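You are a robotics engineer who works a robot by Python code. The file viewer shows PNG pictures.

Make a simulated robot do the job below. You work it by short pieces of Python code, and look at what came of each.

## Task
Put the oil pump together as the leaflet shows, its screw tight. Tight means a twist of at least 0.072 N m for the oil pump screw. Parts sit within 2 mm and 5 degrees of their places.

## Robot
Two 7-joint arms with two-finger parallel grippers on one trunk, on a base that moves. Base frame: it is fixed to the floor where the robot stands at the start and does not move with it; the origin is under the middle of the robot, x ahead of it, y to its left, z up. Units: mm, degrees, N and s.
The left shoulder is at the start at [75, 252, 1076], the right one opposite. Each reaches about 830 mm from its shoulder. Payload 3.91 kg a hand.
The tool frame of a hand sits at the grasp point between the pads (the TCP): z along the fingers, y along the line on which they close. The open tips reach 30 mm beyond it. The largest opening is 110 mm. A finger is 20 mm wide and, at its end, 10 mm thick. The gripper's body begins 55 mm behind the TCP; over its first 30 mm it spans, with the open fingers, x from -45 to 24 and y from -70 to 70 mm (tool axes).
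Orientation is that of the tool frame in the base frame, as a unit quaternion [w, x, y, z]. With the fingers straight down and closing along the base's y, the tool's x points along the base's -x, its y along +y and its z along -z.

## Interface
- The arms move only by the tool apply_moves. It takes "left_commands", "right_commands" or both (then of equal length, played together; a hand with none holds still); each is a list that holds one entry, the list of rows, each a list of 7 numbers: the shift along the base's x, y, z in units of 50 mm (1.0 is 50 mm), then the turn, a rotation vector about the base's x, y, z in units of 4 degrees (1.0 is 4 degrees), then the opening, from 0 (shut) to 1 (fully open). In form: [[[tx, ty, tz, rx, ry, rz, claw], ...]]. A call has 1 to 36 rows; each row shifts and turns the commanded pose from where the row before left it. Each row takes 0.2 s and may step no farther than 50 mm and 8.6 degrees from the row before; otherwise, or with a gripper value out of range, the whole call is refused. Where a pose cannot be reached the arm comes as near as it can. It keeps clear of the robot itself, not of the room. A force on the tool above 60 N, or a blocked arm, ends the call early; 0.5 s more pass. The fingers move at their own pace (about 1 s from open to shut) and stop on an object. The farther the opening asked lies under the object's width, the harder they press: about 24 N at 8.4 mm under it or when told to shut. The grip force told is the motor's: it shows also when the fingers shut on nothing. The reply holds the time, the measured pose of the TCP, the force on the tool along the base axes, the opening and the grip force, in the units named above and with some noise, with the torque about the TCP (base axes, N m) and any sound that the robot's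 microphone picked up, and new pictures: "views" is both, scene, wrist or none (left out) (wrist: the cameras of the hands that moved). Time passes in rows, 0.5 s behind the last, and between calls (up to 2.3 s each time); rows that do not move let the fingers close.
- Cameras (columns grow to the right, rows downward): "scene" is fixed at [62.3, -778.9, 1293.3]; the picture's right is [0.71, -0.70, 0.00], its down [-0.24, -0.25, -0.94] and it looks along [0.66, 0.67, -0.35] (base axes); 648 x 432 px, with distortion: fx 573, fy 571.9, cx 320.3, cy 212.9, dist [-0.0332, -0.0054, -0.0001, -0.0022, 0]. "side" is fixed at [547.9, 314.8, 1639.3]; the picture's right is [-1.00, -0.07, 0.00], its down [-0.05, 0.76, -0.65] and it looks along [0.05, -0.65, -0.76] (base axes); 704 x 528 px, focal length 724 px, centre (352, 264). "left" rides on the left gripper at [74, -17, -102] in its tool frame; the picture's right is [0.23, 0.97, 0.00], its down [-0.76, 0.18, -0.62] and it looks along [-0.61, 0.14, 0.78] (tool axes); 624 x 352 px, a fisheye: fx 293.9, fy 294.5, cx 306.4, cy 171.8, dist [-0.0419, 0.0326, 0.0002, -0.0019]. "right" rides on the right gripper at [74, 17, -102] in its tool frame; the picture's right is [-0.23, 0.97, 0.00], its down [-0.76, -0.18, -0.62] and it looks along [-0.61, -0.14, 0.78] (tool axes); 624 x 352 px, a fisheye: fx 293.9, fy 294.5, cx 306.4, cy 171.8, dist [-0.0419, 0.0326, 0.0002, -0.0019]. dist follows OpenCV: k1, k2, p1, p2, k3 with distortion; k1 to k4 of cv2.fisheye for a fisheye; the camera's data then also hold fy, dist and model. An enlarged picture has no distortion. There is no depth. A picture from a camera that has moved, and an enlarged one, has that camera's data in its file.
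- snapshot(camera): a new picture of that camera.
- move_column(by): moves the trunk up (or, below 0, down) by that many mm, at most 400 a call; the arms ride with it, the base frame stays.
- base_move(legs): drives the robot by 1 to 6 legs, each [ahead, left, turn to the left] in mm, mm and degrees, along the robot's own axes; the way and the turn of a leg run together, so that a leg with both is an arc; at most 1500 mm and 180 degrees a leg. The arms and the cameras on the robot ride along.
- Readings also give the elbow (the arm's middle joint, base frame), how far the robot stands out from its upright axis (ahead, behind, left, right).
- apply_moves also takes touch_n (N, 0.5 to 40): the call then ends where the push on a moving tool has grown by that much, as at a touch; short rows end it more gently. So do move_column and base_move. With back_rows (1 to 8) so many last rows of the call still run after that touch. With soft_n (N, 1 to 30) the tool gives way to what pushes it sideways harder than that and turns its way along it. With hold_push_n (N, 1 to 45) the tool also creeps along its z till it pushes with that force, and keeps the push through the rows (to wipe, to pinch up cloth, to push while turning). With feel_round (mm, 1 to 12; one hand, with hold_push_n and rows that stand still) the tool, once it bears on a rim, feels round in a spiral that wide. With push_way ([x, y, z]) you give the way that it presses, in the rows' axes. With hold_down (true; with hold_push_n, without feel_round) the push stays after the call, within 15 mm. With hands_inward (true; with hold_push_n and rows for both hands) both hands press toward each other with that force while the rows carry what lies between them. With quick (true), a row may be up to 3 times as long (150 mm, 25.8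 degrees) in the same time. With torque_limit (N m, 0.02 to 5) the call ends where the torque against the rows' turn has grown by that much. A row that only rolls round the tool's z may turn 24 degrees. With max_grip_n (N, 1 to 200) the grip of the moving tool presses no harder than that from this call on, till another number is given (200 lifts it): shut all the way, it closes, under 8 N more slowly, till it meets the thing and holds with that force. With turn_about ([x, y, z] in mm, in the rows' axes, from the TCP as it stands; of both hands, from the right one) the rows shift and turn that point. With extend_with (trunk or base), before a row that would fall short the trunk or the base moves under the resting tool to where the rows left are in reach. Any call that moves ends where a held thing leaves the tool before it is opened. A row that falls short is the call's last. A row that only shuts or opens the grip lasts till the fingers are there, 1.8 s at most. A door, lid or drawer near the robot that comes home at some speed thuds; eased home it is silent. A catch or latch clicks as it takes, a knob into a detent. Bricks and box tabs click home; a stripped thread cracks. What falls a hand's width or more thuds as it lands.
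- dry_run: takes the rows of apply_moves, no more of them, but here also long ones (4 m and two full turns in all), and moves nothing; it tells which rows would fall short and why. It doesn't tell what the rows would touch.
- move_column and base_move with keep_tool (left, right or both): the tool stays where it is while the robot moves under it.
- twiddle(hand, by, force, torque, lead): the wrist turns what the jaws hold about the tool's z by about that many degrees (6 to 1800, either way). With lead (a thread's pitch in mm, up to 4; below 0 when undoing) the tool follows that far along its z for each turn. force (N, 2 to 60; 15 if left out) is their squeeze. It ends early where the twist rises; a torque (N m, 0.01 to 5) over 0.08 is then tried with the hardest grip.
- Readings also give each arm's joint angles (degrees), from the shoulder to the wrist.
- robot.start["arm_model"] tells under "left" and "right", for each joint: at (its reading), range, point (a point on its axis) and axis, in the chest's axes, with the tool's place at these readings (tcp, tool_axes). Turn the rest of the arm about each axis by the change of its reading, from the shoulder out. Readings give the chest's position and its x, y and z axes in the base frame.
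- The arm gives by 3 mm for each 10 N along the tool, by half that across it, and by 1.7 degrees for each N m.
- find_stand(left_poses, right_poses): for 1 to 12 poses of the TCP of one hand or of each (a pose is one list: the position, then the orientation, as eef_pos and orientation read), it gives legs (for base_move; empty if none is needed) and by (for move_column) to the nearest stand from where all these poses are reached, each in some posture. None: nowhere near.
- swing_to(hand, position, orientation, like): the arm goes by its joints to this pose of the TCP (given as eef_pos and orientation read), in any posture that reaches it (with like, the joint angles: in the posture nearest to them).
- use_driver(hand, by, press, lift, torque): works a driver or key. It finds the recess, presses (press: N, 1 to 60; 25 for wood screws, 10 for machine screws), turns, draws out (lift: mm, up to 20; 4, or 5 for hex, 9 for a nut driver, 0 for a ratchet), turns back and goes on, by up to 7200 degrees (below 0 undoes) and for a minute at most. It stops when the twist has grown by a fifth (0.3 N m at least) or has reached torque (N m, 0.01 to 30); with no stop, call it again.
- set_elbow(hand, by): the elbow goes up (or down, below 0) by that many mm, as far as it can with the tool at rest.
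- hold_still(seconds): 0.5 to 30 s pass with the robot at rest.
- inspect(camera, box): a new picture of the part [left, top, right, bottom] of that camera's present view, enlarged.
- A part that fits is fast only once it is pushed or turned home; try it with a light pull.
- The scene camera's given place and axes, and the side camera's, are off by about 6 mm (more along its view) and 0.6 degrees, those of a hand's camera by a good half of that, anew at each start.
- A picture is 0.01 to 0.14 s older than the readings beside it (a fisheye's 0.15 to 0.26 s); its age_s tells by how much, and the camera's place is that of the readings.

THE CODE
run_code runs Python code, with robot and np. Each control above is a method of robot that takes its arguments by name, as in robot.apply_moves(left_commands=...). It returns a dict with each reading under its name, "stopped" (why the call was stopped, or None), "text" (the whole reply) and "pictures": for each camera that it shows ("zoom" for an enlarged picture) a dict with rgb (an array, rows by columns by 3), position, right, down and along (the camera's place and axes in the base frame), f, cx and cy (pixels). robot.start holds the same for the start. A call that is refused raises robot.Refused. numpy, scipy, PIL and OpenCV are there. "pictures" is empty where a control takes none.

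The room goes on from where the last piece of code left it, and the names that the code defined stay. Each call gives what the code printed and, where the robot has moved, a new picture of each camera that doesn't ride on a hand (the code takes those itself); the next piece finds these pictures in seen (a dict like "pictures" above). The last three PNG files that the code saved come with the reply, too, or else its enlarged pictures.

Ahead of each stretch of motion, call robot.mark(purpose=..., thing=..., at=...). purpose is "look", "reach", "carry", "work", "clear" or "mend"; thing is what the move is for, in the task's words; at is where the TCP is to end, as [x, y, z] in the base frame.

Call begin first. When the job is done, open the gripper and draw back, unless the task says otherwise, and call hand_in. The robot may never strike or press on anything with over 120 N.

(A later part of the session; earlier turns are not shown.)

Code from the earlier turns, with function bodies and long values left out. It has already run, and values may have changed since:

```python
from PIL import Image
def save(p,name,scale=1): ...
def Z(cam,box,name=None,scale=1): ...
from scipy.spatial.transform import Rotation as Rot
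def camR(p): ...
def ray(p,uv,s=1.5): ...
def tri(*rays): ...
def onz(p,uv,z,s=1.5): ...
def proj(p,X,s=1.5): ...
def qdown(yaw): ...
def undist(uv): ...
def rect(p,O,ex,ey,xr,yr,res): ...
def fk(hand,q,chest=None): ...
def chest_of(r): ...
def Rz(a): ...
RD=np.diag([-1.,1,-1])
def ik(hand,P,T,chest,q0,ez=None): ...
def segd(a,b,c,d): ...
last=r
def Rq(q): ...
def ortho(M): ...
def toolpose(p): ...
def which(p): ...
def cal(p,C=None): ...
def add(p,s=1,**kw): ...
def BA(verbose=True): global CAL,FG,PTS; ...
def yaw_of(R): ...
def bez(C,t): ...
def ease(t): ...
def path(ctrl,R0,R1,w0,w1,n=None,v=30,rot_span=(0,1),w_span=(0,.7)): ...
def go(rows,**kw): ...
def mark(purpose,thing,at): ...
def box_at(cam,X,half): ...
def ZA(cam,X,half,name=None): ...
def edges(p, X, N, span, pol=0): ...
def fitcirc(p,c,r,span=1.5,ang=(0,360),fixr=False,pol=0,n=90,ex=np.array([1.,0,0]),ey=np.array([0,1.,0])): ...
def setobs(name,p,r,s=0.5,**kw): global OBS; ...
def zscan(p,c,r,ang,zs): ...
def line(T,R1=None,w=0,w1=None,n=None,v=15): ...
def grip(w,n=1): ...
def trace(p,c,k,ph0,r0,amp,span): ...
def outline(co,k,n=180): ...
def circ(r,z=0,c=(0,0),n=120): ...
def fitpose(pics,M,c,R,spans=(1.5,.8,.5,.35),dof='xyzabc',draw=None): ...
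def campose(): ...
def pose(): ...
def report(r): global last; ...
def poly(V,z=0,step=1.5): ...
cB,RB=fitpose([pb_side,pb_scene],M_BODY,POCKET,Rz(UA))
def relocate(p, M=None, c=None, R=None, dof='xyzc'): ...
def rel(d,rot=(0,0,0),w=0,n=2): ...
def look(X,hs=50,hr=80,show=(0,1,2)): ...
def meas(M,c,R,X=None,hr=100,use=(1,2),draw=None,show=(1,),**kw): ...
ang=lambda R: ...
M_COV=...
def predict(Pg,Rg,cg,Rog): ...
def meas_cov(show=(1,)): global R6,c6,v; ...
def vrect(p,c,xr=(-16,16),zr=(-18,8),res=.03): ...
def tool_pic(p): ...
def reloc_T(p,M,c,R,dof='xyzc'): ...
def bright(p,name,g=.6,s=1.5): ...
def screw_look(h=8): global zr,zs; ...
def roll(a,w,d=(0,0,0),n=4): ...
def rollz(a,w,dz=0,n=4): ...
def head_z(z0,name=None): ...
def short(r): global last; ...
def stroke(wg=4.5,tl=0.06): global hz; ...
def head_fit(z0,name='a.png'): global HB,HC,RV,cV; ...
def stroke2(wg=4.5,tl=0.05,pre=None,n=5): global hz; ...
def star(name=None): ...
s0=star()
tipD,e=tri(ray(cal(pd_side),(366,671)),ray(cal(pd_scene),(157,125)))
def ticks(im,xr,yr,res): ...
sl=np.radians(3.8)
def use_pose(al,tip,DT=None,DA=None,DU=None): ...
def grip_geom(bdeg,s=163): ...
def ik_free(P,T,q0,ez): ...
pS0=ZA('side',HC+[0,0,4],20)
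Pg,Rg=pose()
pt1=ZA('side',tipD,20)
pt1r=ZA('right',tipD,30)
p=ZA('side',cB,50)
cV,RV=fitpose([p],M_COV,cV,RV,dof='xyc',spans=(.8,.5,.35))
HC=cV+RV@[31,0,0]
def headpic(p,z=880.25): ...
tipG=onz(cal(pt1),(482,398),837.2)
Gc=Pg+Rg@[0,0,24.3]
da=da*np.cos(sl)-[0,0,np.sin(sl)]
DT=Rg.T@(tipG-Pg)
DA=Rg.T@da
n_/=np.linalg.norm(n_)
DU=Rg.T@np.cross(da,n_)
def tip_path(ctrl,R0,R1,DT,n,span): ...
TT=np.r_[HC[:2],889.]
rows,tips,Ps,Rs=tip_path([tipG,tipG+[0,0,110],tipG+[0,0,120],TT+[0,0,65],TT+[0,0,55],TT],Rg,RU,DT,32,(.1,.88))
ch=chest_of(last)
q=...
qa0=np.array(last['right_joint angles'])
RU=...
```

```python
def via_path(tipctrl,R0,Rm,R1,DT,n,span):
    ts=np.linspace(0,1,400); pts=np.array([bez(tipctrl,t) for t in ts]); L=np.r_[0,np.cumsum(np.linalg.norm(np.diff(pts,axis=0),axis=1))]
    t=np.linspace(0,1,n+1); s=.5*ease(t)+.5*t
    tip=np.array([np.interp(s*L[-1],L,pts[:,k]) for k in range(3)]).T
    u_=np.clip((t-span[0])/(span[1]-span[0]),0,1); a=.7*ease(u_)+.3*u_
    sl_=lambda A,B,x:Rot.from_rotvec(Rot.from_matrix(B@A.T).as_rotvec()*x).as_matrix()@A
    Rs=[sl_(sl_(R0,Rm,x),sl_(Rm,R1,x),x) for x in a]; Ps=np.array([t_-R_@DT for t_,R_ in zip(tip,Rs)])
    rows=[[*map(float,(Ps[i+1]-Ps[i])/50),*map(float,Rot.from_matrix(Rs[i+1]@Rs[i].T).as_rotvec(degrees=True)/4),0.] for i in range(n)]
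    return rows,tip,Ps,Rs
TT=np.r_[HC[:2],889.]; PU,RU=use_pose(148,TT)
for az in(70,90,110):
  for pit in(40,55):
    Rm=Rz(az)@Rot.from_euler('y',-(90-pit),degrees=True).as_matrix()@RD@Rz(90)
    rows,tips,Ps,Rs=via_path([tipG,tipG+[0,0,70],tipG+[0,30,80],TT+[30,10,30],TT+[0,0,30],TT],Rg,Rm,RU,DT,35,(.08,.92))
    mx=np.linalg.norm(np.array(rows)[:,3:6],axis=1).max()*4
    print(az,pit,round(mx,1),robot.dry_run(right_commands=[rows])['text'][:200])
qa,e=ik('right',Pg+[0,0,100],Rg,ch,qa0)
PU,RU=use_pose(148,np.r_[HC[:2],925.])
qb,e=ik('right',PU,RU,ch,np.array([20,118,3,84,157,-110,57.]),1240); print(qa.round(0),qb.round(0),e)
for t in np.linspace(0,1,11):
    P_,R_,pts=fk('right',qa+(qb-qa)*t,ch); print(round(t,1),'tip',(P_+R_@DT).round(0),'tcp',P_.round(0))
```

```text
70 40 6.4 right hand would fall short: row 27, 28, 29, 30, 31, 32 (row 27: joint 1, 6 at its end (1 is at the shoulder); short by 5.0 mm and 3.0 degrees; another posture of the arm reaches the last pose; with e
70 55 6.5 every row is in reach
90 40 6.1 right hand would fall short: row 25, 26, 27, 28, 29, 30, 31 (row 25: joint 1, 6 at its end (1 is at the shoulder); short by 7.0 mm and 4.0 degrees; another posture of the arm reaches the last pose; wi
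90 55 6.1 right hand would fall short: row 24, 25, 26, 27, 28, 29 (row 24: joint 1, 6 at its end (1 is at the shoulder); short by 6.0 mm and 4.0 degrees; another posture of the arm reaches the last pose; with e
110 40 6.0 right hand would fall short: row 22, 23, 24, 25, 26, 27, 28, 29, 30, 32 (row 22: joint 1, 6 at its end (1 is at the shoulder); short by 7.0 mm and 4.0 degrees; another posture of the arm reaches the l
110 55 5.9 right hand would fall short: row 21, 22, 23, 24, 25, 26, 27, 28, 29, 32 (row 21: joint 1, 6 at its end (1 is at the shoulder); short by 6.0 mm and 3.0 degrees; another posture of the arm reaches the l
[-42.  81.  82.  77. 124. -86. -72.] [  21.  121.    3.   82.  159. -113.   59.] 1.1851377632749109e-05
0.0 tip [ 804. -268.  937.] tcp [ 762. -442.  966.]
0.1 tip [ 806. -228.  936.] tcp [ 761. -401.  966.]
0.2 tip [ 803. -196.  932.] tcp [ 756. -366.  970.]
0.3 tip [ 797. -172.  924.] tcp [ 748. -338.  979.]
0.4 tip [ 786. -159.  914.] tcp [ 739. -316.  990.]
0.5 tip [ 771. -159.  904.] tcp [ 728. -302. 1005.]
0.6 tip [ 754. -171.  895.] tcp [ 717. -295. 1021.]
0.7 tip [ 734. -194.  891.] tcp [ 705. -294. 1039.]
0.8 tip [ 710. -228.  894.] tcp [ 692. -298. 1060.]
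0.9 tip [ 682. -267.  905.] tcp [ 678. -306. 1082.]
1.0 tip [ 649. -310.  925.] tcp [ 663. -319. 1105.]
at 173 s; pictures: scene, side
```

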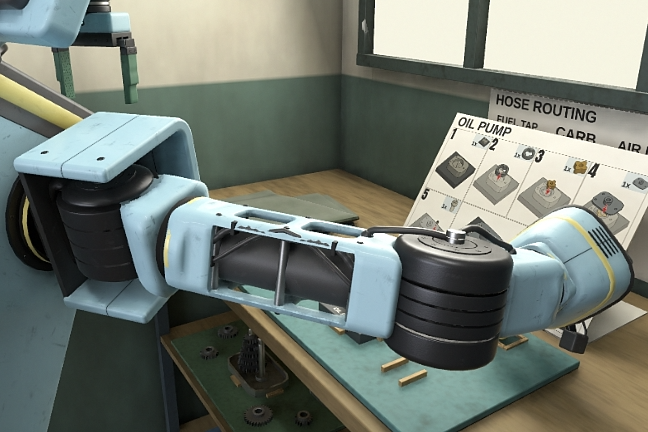

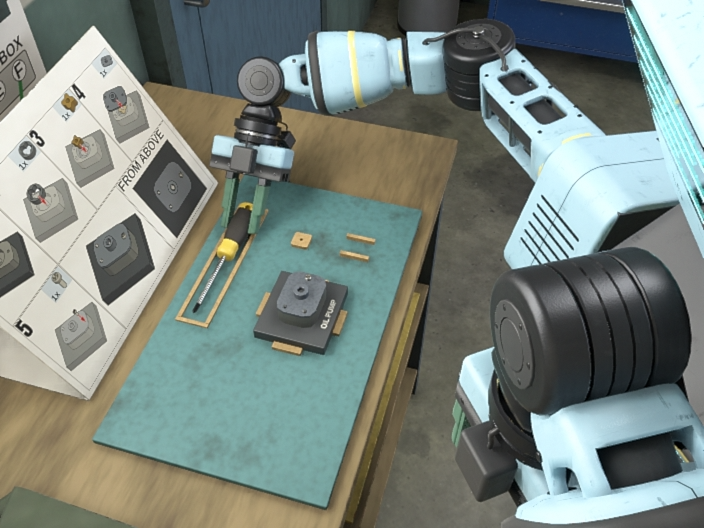

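```python
PU,RU=use_pose(148,np.r_[HC[:2],877.5]); mark('carry','screwdriver',PU)
def tipzoom(name,h=30):
    P,R=campose(); p=ZA('right',P+R@DT,h); bright(p,name,g=.6); return p
pz0=tipzoom('a.png')
go(line(Pg+[0,8,105],n=7))
pz1=tipzoom('b.png')
```

```text
stopped: None | t 174.6 pose [ 762.23 -433.15  970.52] yaw 77.14 tilt [ 8.45 36.66] read [763.0, -433.4, 970.6] F [0.4, 1.0, -0.1] T [-0.07, -0.01, 0.01] w 32.7 g 24.1
   q [-38.6, 81.2, 80.6, 78.2, 123.6, -85.7, -70.2] elbow [431.2, -552.8, 1067.3] chest [176.6, -24.5, 1087.7] {"right joints allow a turn about the tool's z of": [240.0, -100.0]}
at 175 s; pictures: scene, side, a.png, b.png
```

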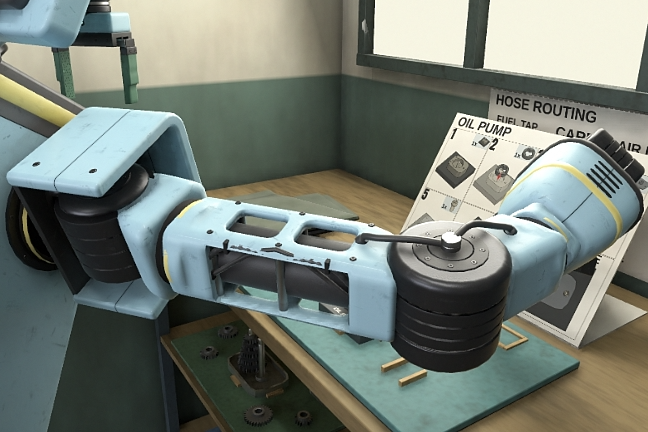

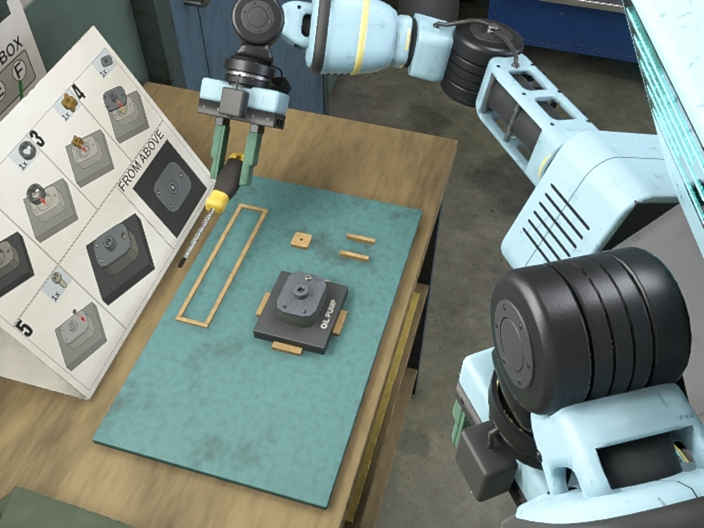

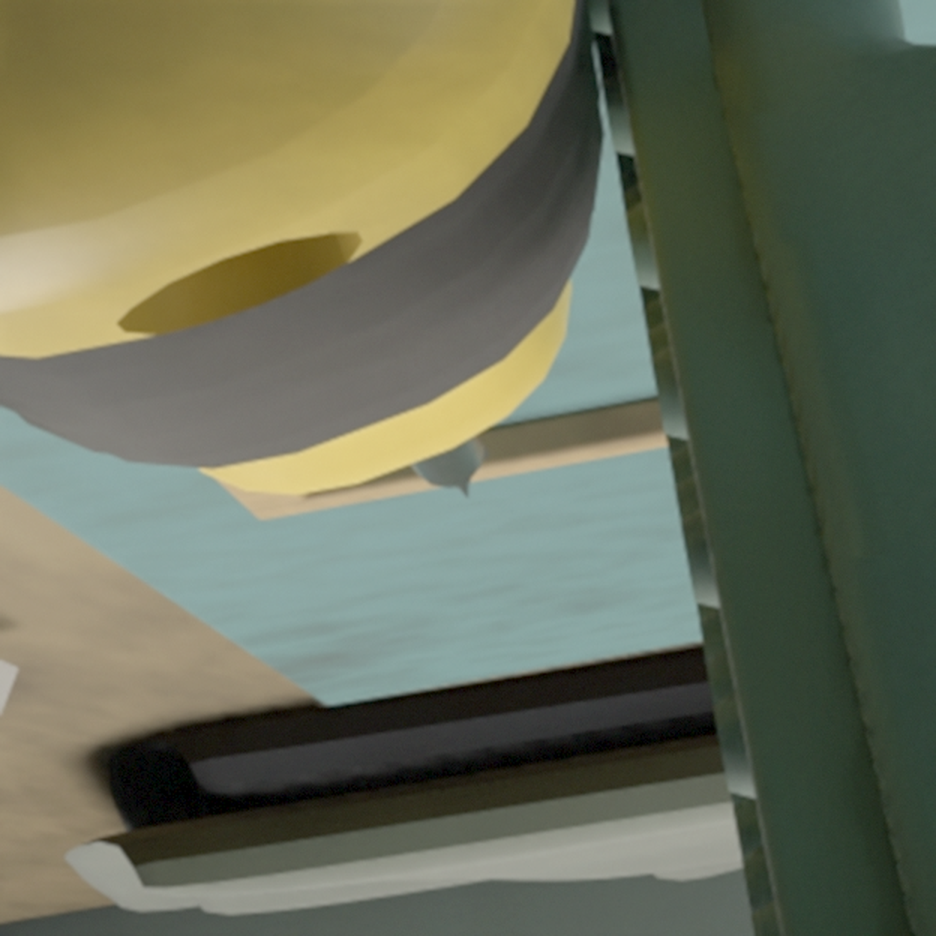

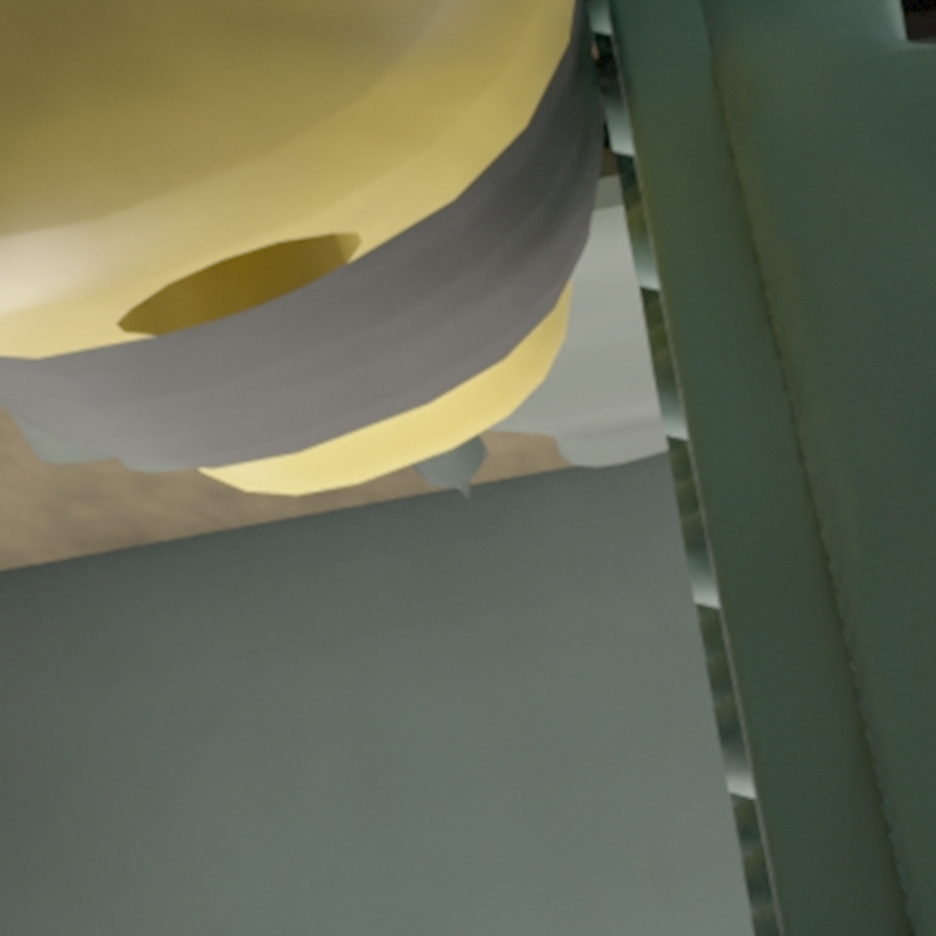

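```python
def quat(R):
    x,y,z,w=Rot.from_matrix(R).as_quat(); return [float(w),float(x),float(y),float(z)]
q_lift=list(last['right_joint angles']); P_lift,R_lift=pose()
PU,RU=use_pose(148,np.r_[HC[:2],928.])
qb,e=ik('right',PU,RU,chest_of(last),np.array([20,118,3,84,157,-110,57.]),1240); print(qb,e)
report(robot.swing_to(hand='right',position=[float(x) for x in PU+[.6,0,0]],orientation=quat(RU),like=[float(x) for x in qb]))
P,R=pose(); print('tip',P+R@DT,'axis',np.degrees(R@DA))
PU,RU=use_pose(148,np.r_[HC[:2],886.5])
rows=line(PU,RU,n=6)
d=robot.dry_run(right_commands=[rows])['text'];print(d)
if d.startswith('every') and not last['stopped']:
    go(rows+grip(0,2))
def drv_look():
    global za,zb_,zc
    za=ZA('scene',HC+[0,0,12],20);zb_=ZA('side',HC+[0,0,12],20);bright(za,'a.png',g=.7);bright(zb_,'b.png',g=.6);zc=tipzoom('c.png')
    P,R=pose(); print('tip-HC',P+R@DT-HC,'axis',np.degrees((R@DA)[:2]),'alpha %.1f'%np.degrees(np.arctan2(*(-R@DU)[[1,0]])))
drv_look()
```

```text
[  21.45  120.46    3.65   81.69  158.88 -113.15   59.36] 1.4485203685101755e-05
stopped: None | t 178.6 pose [ 662.63 -318.15 1107.49] yaw -31.71 tilt [-34.15  21.98] read [664.0, -318.3, 1107.0] F [-0.1, 0.7, -0.9] T [-0.01, -0.01, -0.03] w 32.5 g 23.9
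   q [21.4, 121.2, 3.2, 81.5, 159.5, -113.0, 58.5] elbow [478.9, -476.5, 1242.5] chest [175.7, -24.2, 1086.3] {}
tip [ 648.56 -308.33  927.53] axis [  0.09   0.21 -57.3 ]
every row is in reach
stopped: None | t 180.3 pose [ 662.76 -318.67 1067.64] yaw -32.07 tilt [-34.17  21.81] read [664.0, -319.4, 1068.0] F [0.2, 0.5, 0.2] T [-0.01, -0.03, 0.0] w 32.5 g 24.3
   q [20.4, 118.2, 1.7, 84.7, 156.2, -108.7, 57.9] elbow [484.3, -482.4, 1222.1] chest [175.7, -24.2, 1086.3] {'right_mean force': [0.06, 0.14, -0.6], "right joints allow a turn about the tool's z of": [120.0, -240.0]}
tip-HC [-0.85 -0.71 11.69] axis [-0.14 -0.33] alpha 147.8
at 180 s; pictures: scene, side, a.png, b.png, c.png
```

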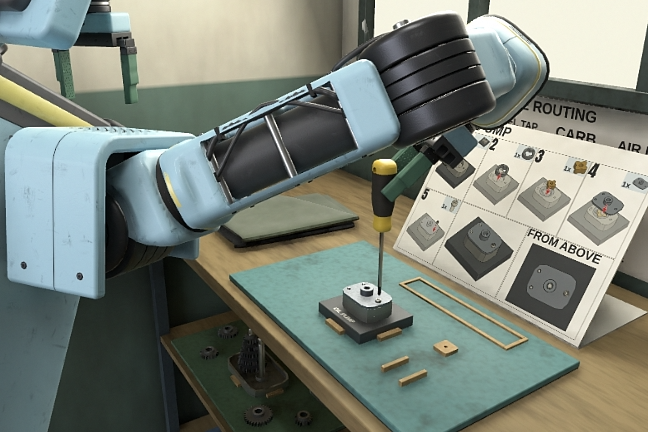

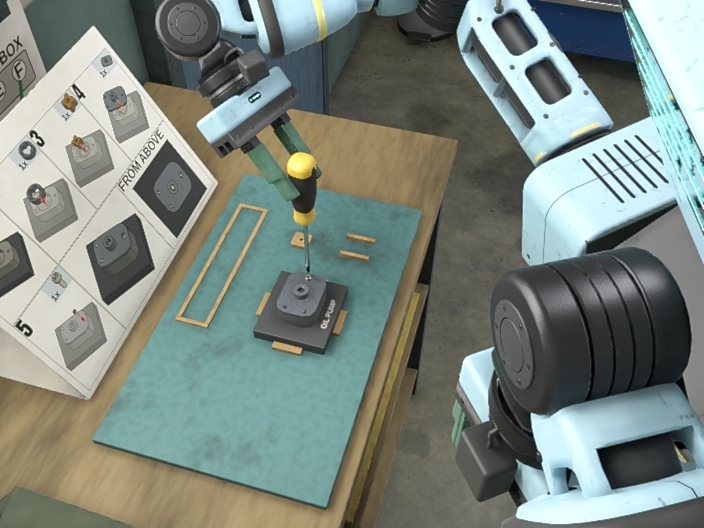

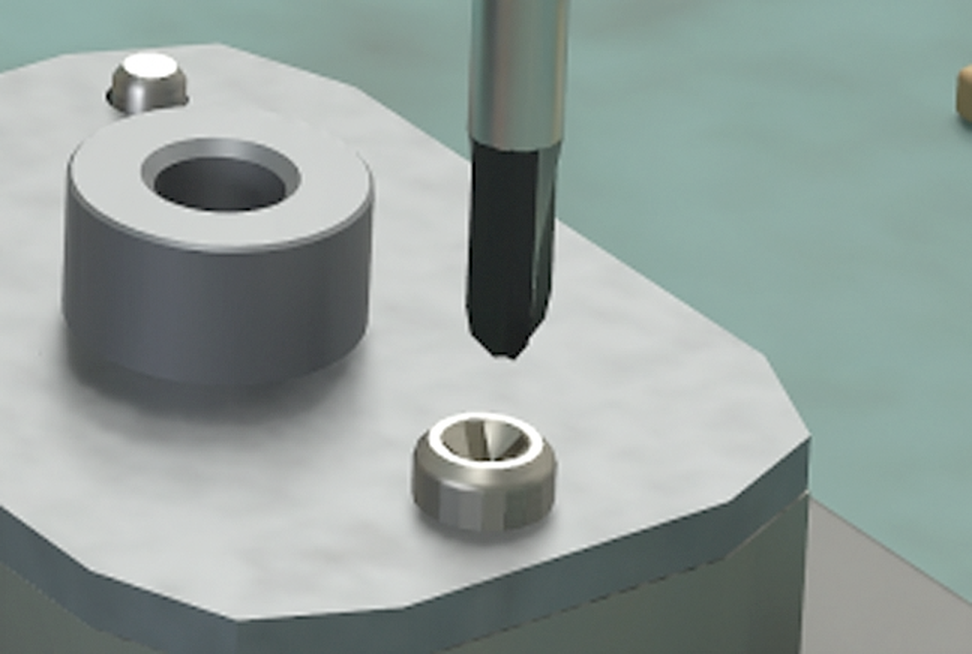

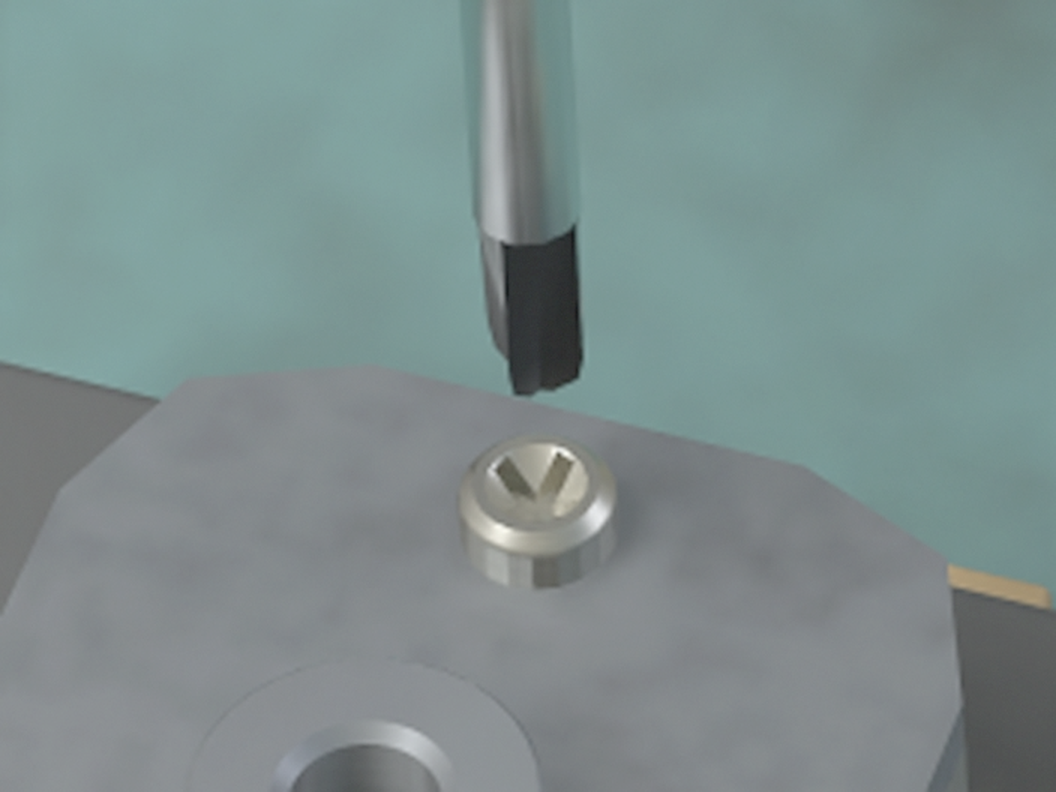

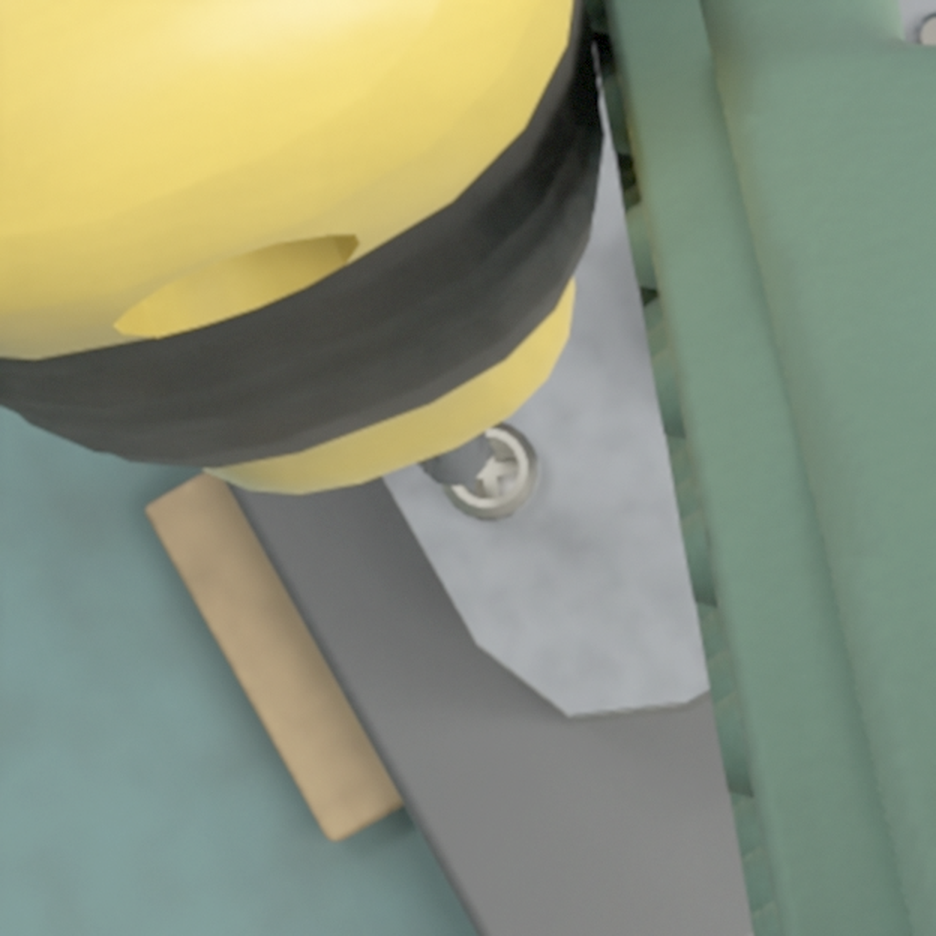

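```python
tp_,e=tri(ray(cal(za),(506,353)),ray(cal(zb_),(535,382))); HD,e2=tri(ray(cal(za),(486,439)),ray(cal(zb_),(538,484))); print(tp_,e,HD,e2,tp_-HD)
d=HD-tp_; d[:2]*=.8; d[2]+=1.5
go(rel(d,n=3)+grip(0,2)); drv_look()
```

```text
[ 648.76 -311.59  886.91] [0.07468287743110269, 0.07468287743101919] [ 648.84 -310.03  879.99] [0.1241944144223276, 0.12419441442228998] [-0.07 -1.55  6.92]
stopped: None | t 181.4 pose [ 662.64 -318.3  1061.24] yaw -32.04 tilt [-34.22  21.79] read [663.5, -318.7, 1061.9] F [0.0, 0.4, -1.6] T [-0.03, -0.01, -0.01] w 32.5 g 23.7
   q [20.1, 117.8, 1.5, 85.3, 155.8, -108.0, 57.8] elbow [485.2, -484.6, 1224.9] chest [175.7, -24.2, 1086.2] {'right_mean force': [-0.03, -0.49, -0.9], "right joints allow a turn about the tool's z of": [120.0, -240.0]}
tip-HC [-1.15 -0.36  5.3 ] axis [-0.19 -0.33] alpha 147.8
at 181 s; pictures: scene, side, a.png, b.png, c.png
```

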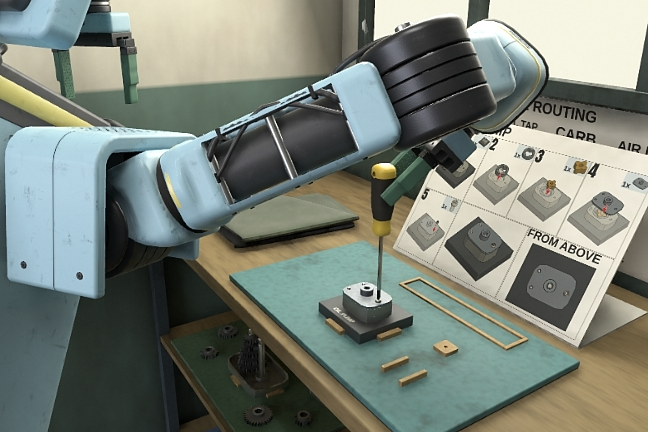

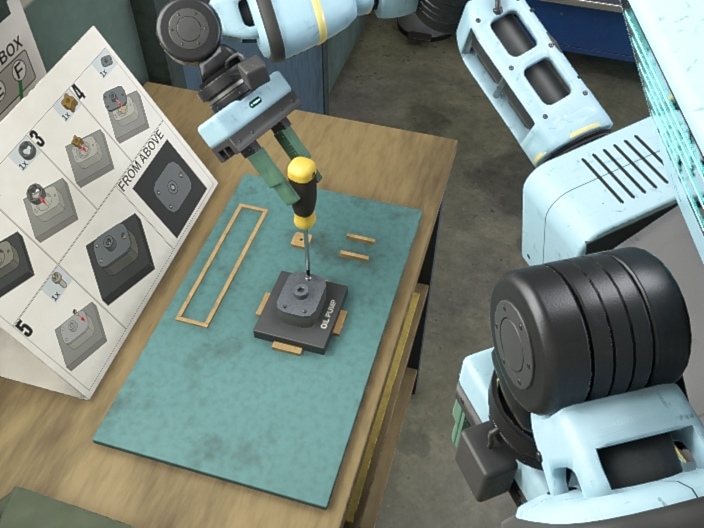

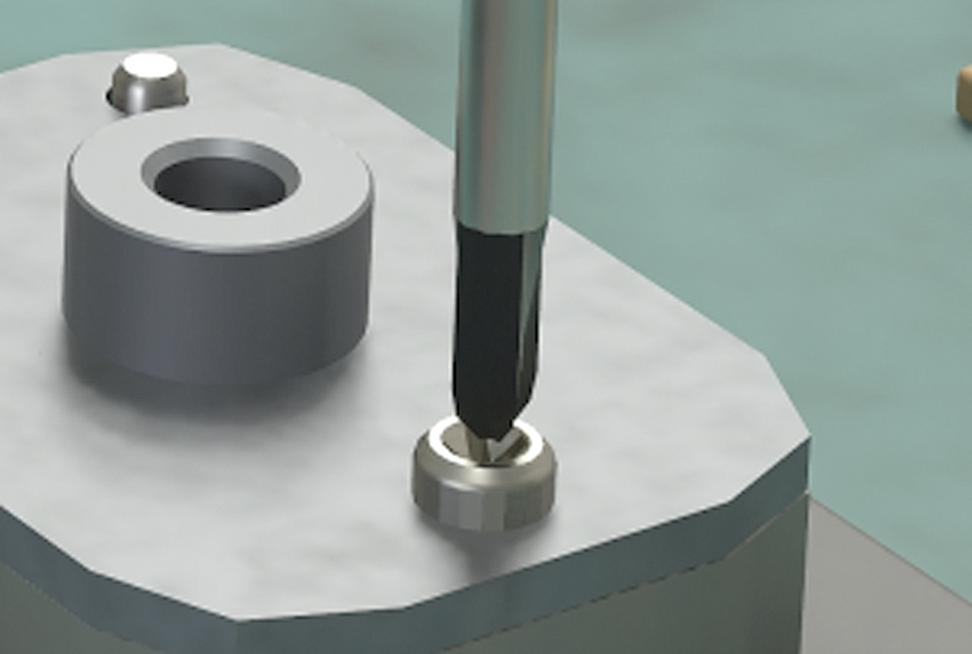

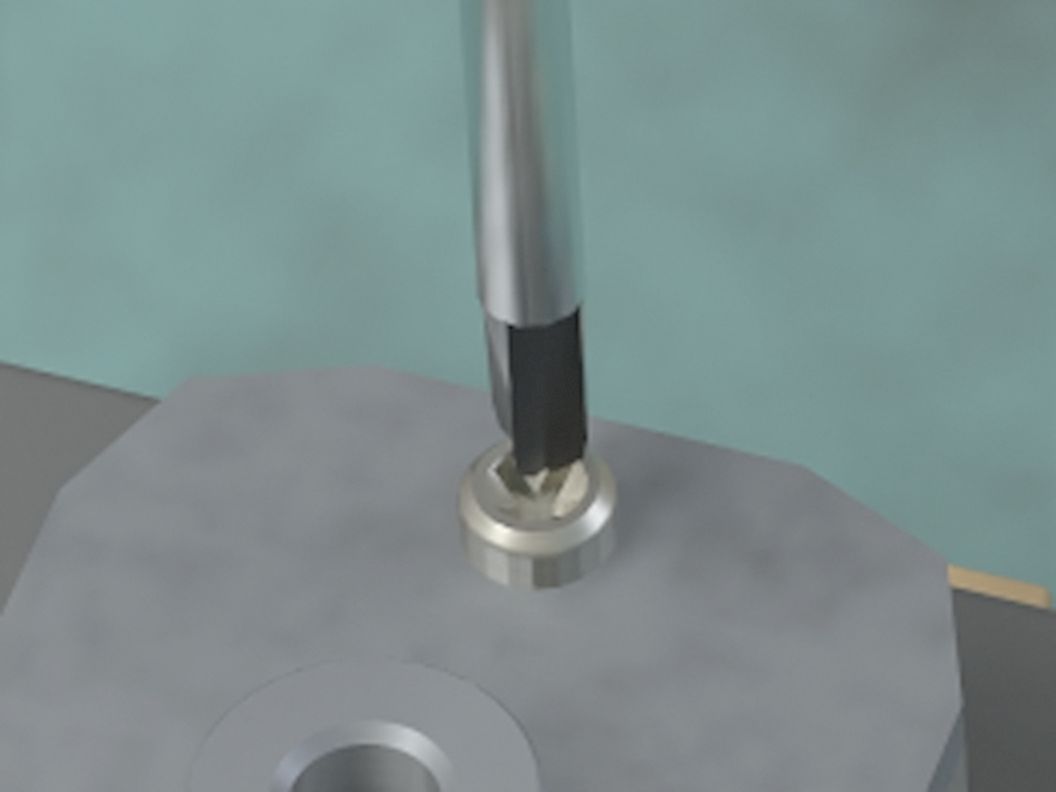

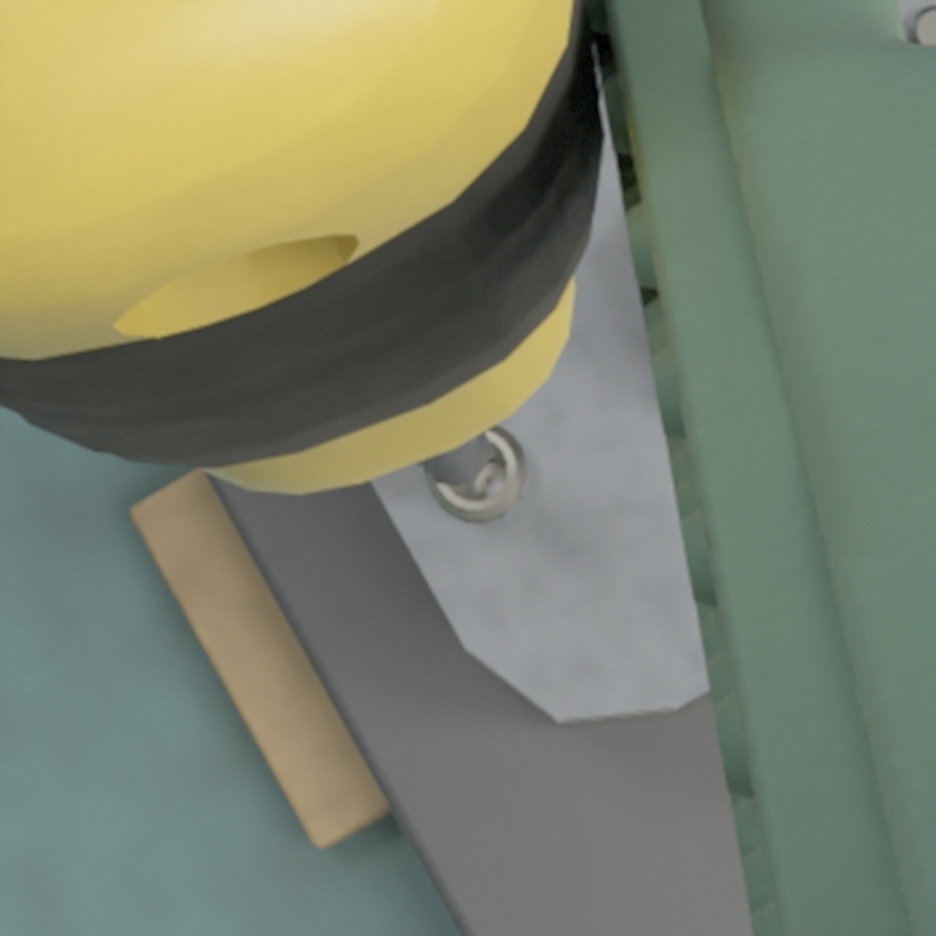

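```python
tp_,e=tri(ray(cal(za),(493,436)),ray(cal(zb_),(539,461))); print(tp_-HD)
P,R=pose(); DT2=R.T@(tp_-P); print(DT,DT2)
d=HD-tp_
mark('work','oil pump screw',P+[0,0,-4])
go(rel([d[0],d[1]*.9,-.8],n=1)+rel([0,0,-4.6],n=5)+grip(0,3),touch_n=16); drv_look()
```

```text
[-0.14 -0.89  0.74]
[-115.45   -2.37  139.08] [-116.7    -2.55  138.58]
stopped: None | t 183.4 pose [ 662.83 -316.93 1058.54] yaw -32.00 tilt [-34.15  21.65] read [663.9, -317.5, 1058.9] F [0.6, -0.8, 5.7] T [-0.07, -0.03, 0.0] w 32.5 g 24.5
   q [19.9, 117.7, 1.6, 85.6, 155.5, -107.5, 57.8] elbow [484.3, -484.5, 1222.1] chest [175.4, -24.1, 1086.3] {'right_mean force': [0.61, -0.81, 5.33], "right joints allow a turn about the tool's z of": [120.0, -240.0]}
tip-HC [-0.58  0.48  2.54] axis [-0.07 -0.5 ] alpha 147.9
at 183 s; pictures: scene, side, a.png, b.png, c.png
```

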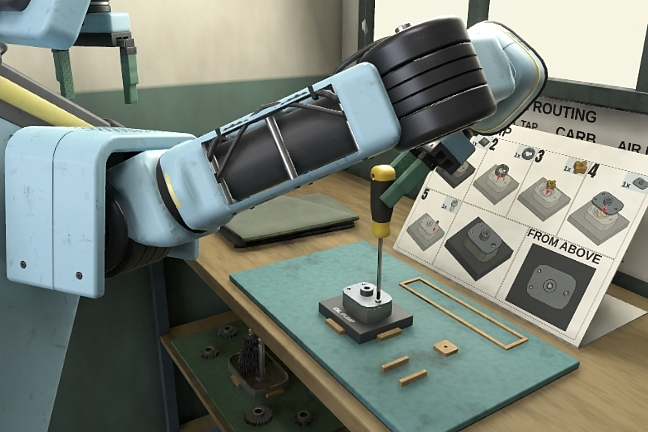

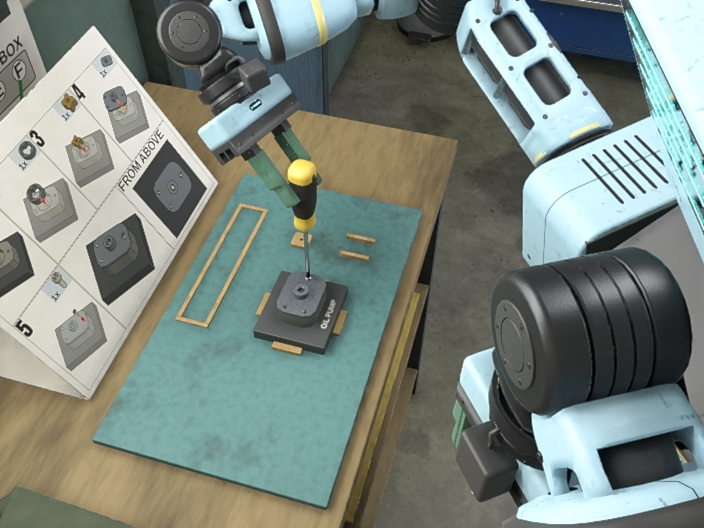

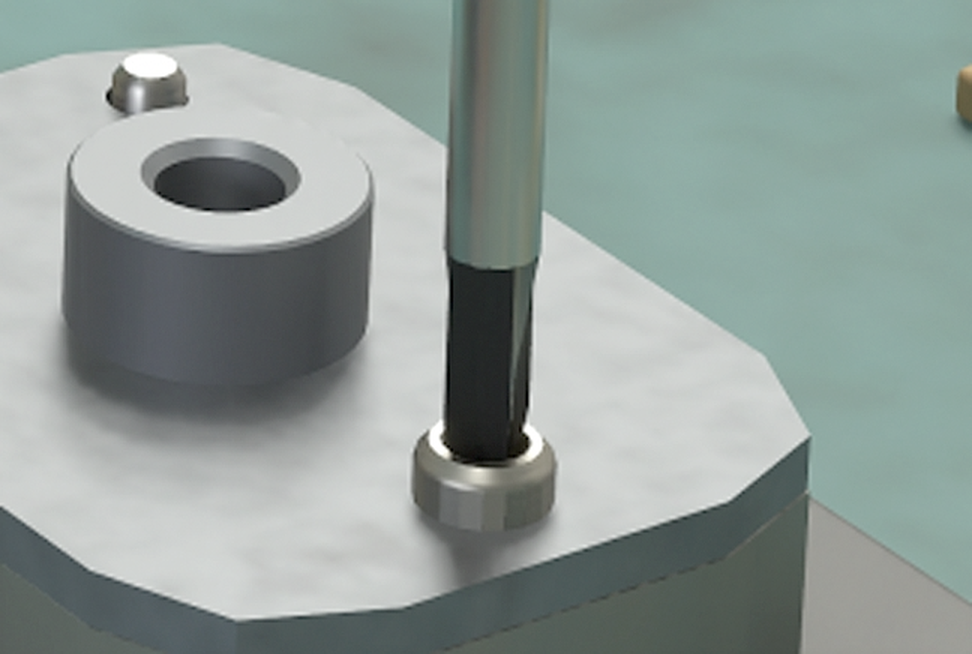

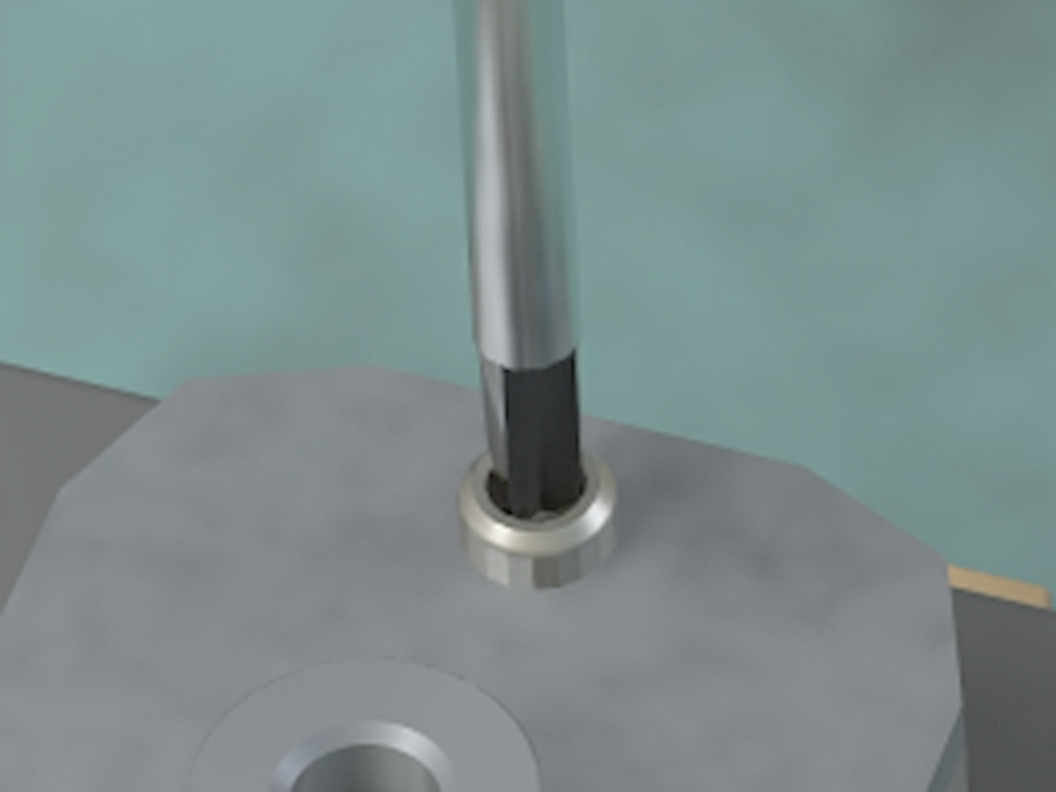

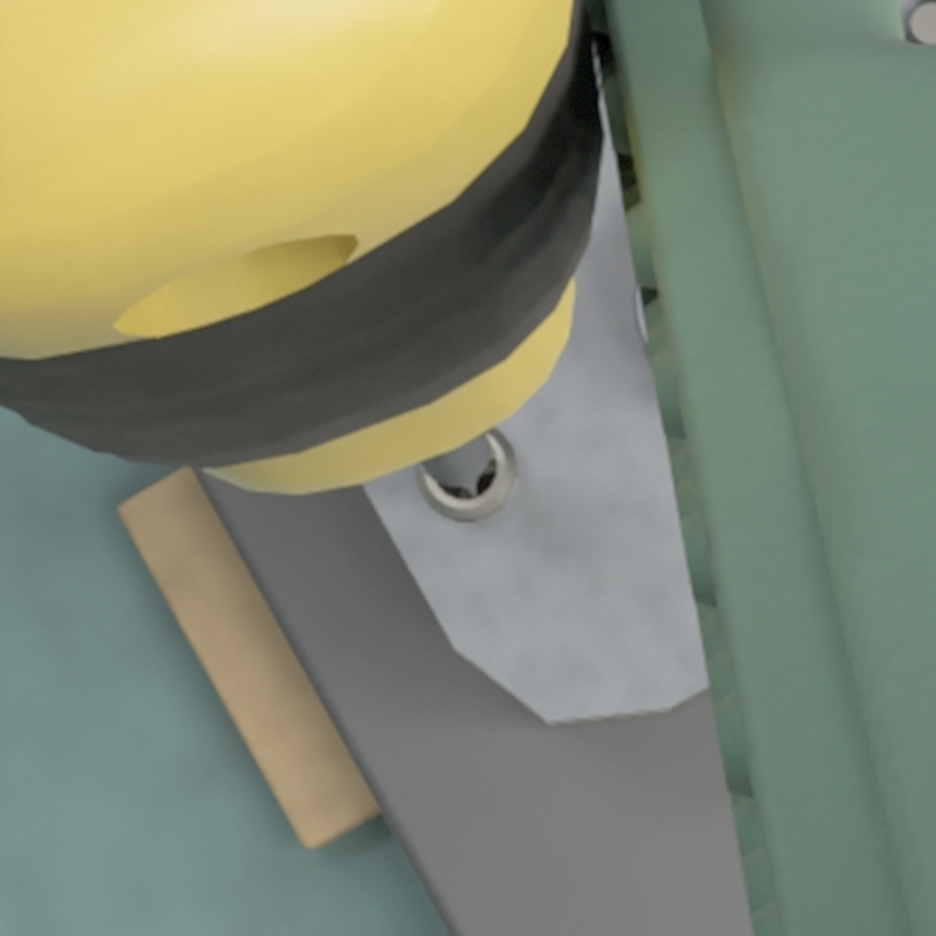

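```python
def axis_torque(r):
    R=Rq(r['right_orientation']); rr=R@DT2; F_=np.array(r.get('right_mean force',r['right_wrist_force']))
    return round(float(r['right_ft_torque'][2]-np.cross(rr,F_)[2]),3)
def turn(a,n,dz=0,tl=0.12):
    P,R=pose(); rows=(rel([0,0,dz],n=1) if dz else [])+rel([0,0,-.8*a/360],rot=(0,0,-a),n=n)
    ta=[float(x) for x in R@DT2]
    r=go(rows,turn_about=ta,torque_limit=tl); print('axis torque',axis_torque(r)); return r
r=turn(16,10,dz=-1.3); drv_look()
```

```text
stopped: None | t 186.0 pose [ 659.81 -321.02 1057.49] yaw -47.85 tilt [-26.94  30.39] read [661.5, -321.4, 1058.1] F [0.6, -2.1, 8.3] T [-0.16, 0.0, 0.09] w 32.5 g 24.4
   q [35.2, 112.7, -8.6, 89.7, 155.6, -100.6, 72.4] elbow [457.6, -511.4, 1202.5] chest [175.3, -24.0, 1085.8] {"right joints allow a turn about the tool's z of": [110.0, -260.0]}
axis torque -16.68
tip-HC [-0.93  1.09  1.56] axis [-0.19 -0.13] alpha 132.0
at 186 s; pictures: scene, side, a.png, b.png, c.png
```

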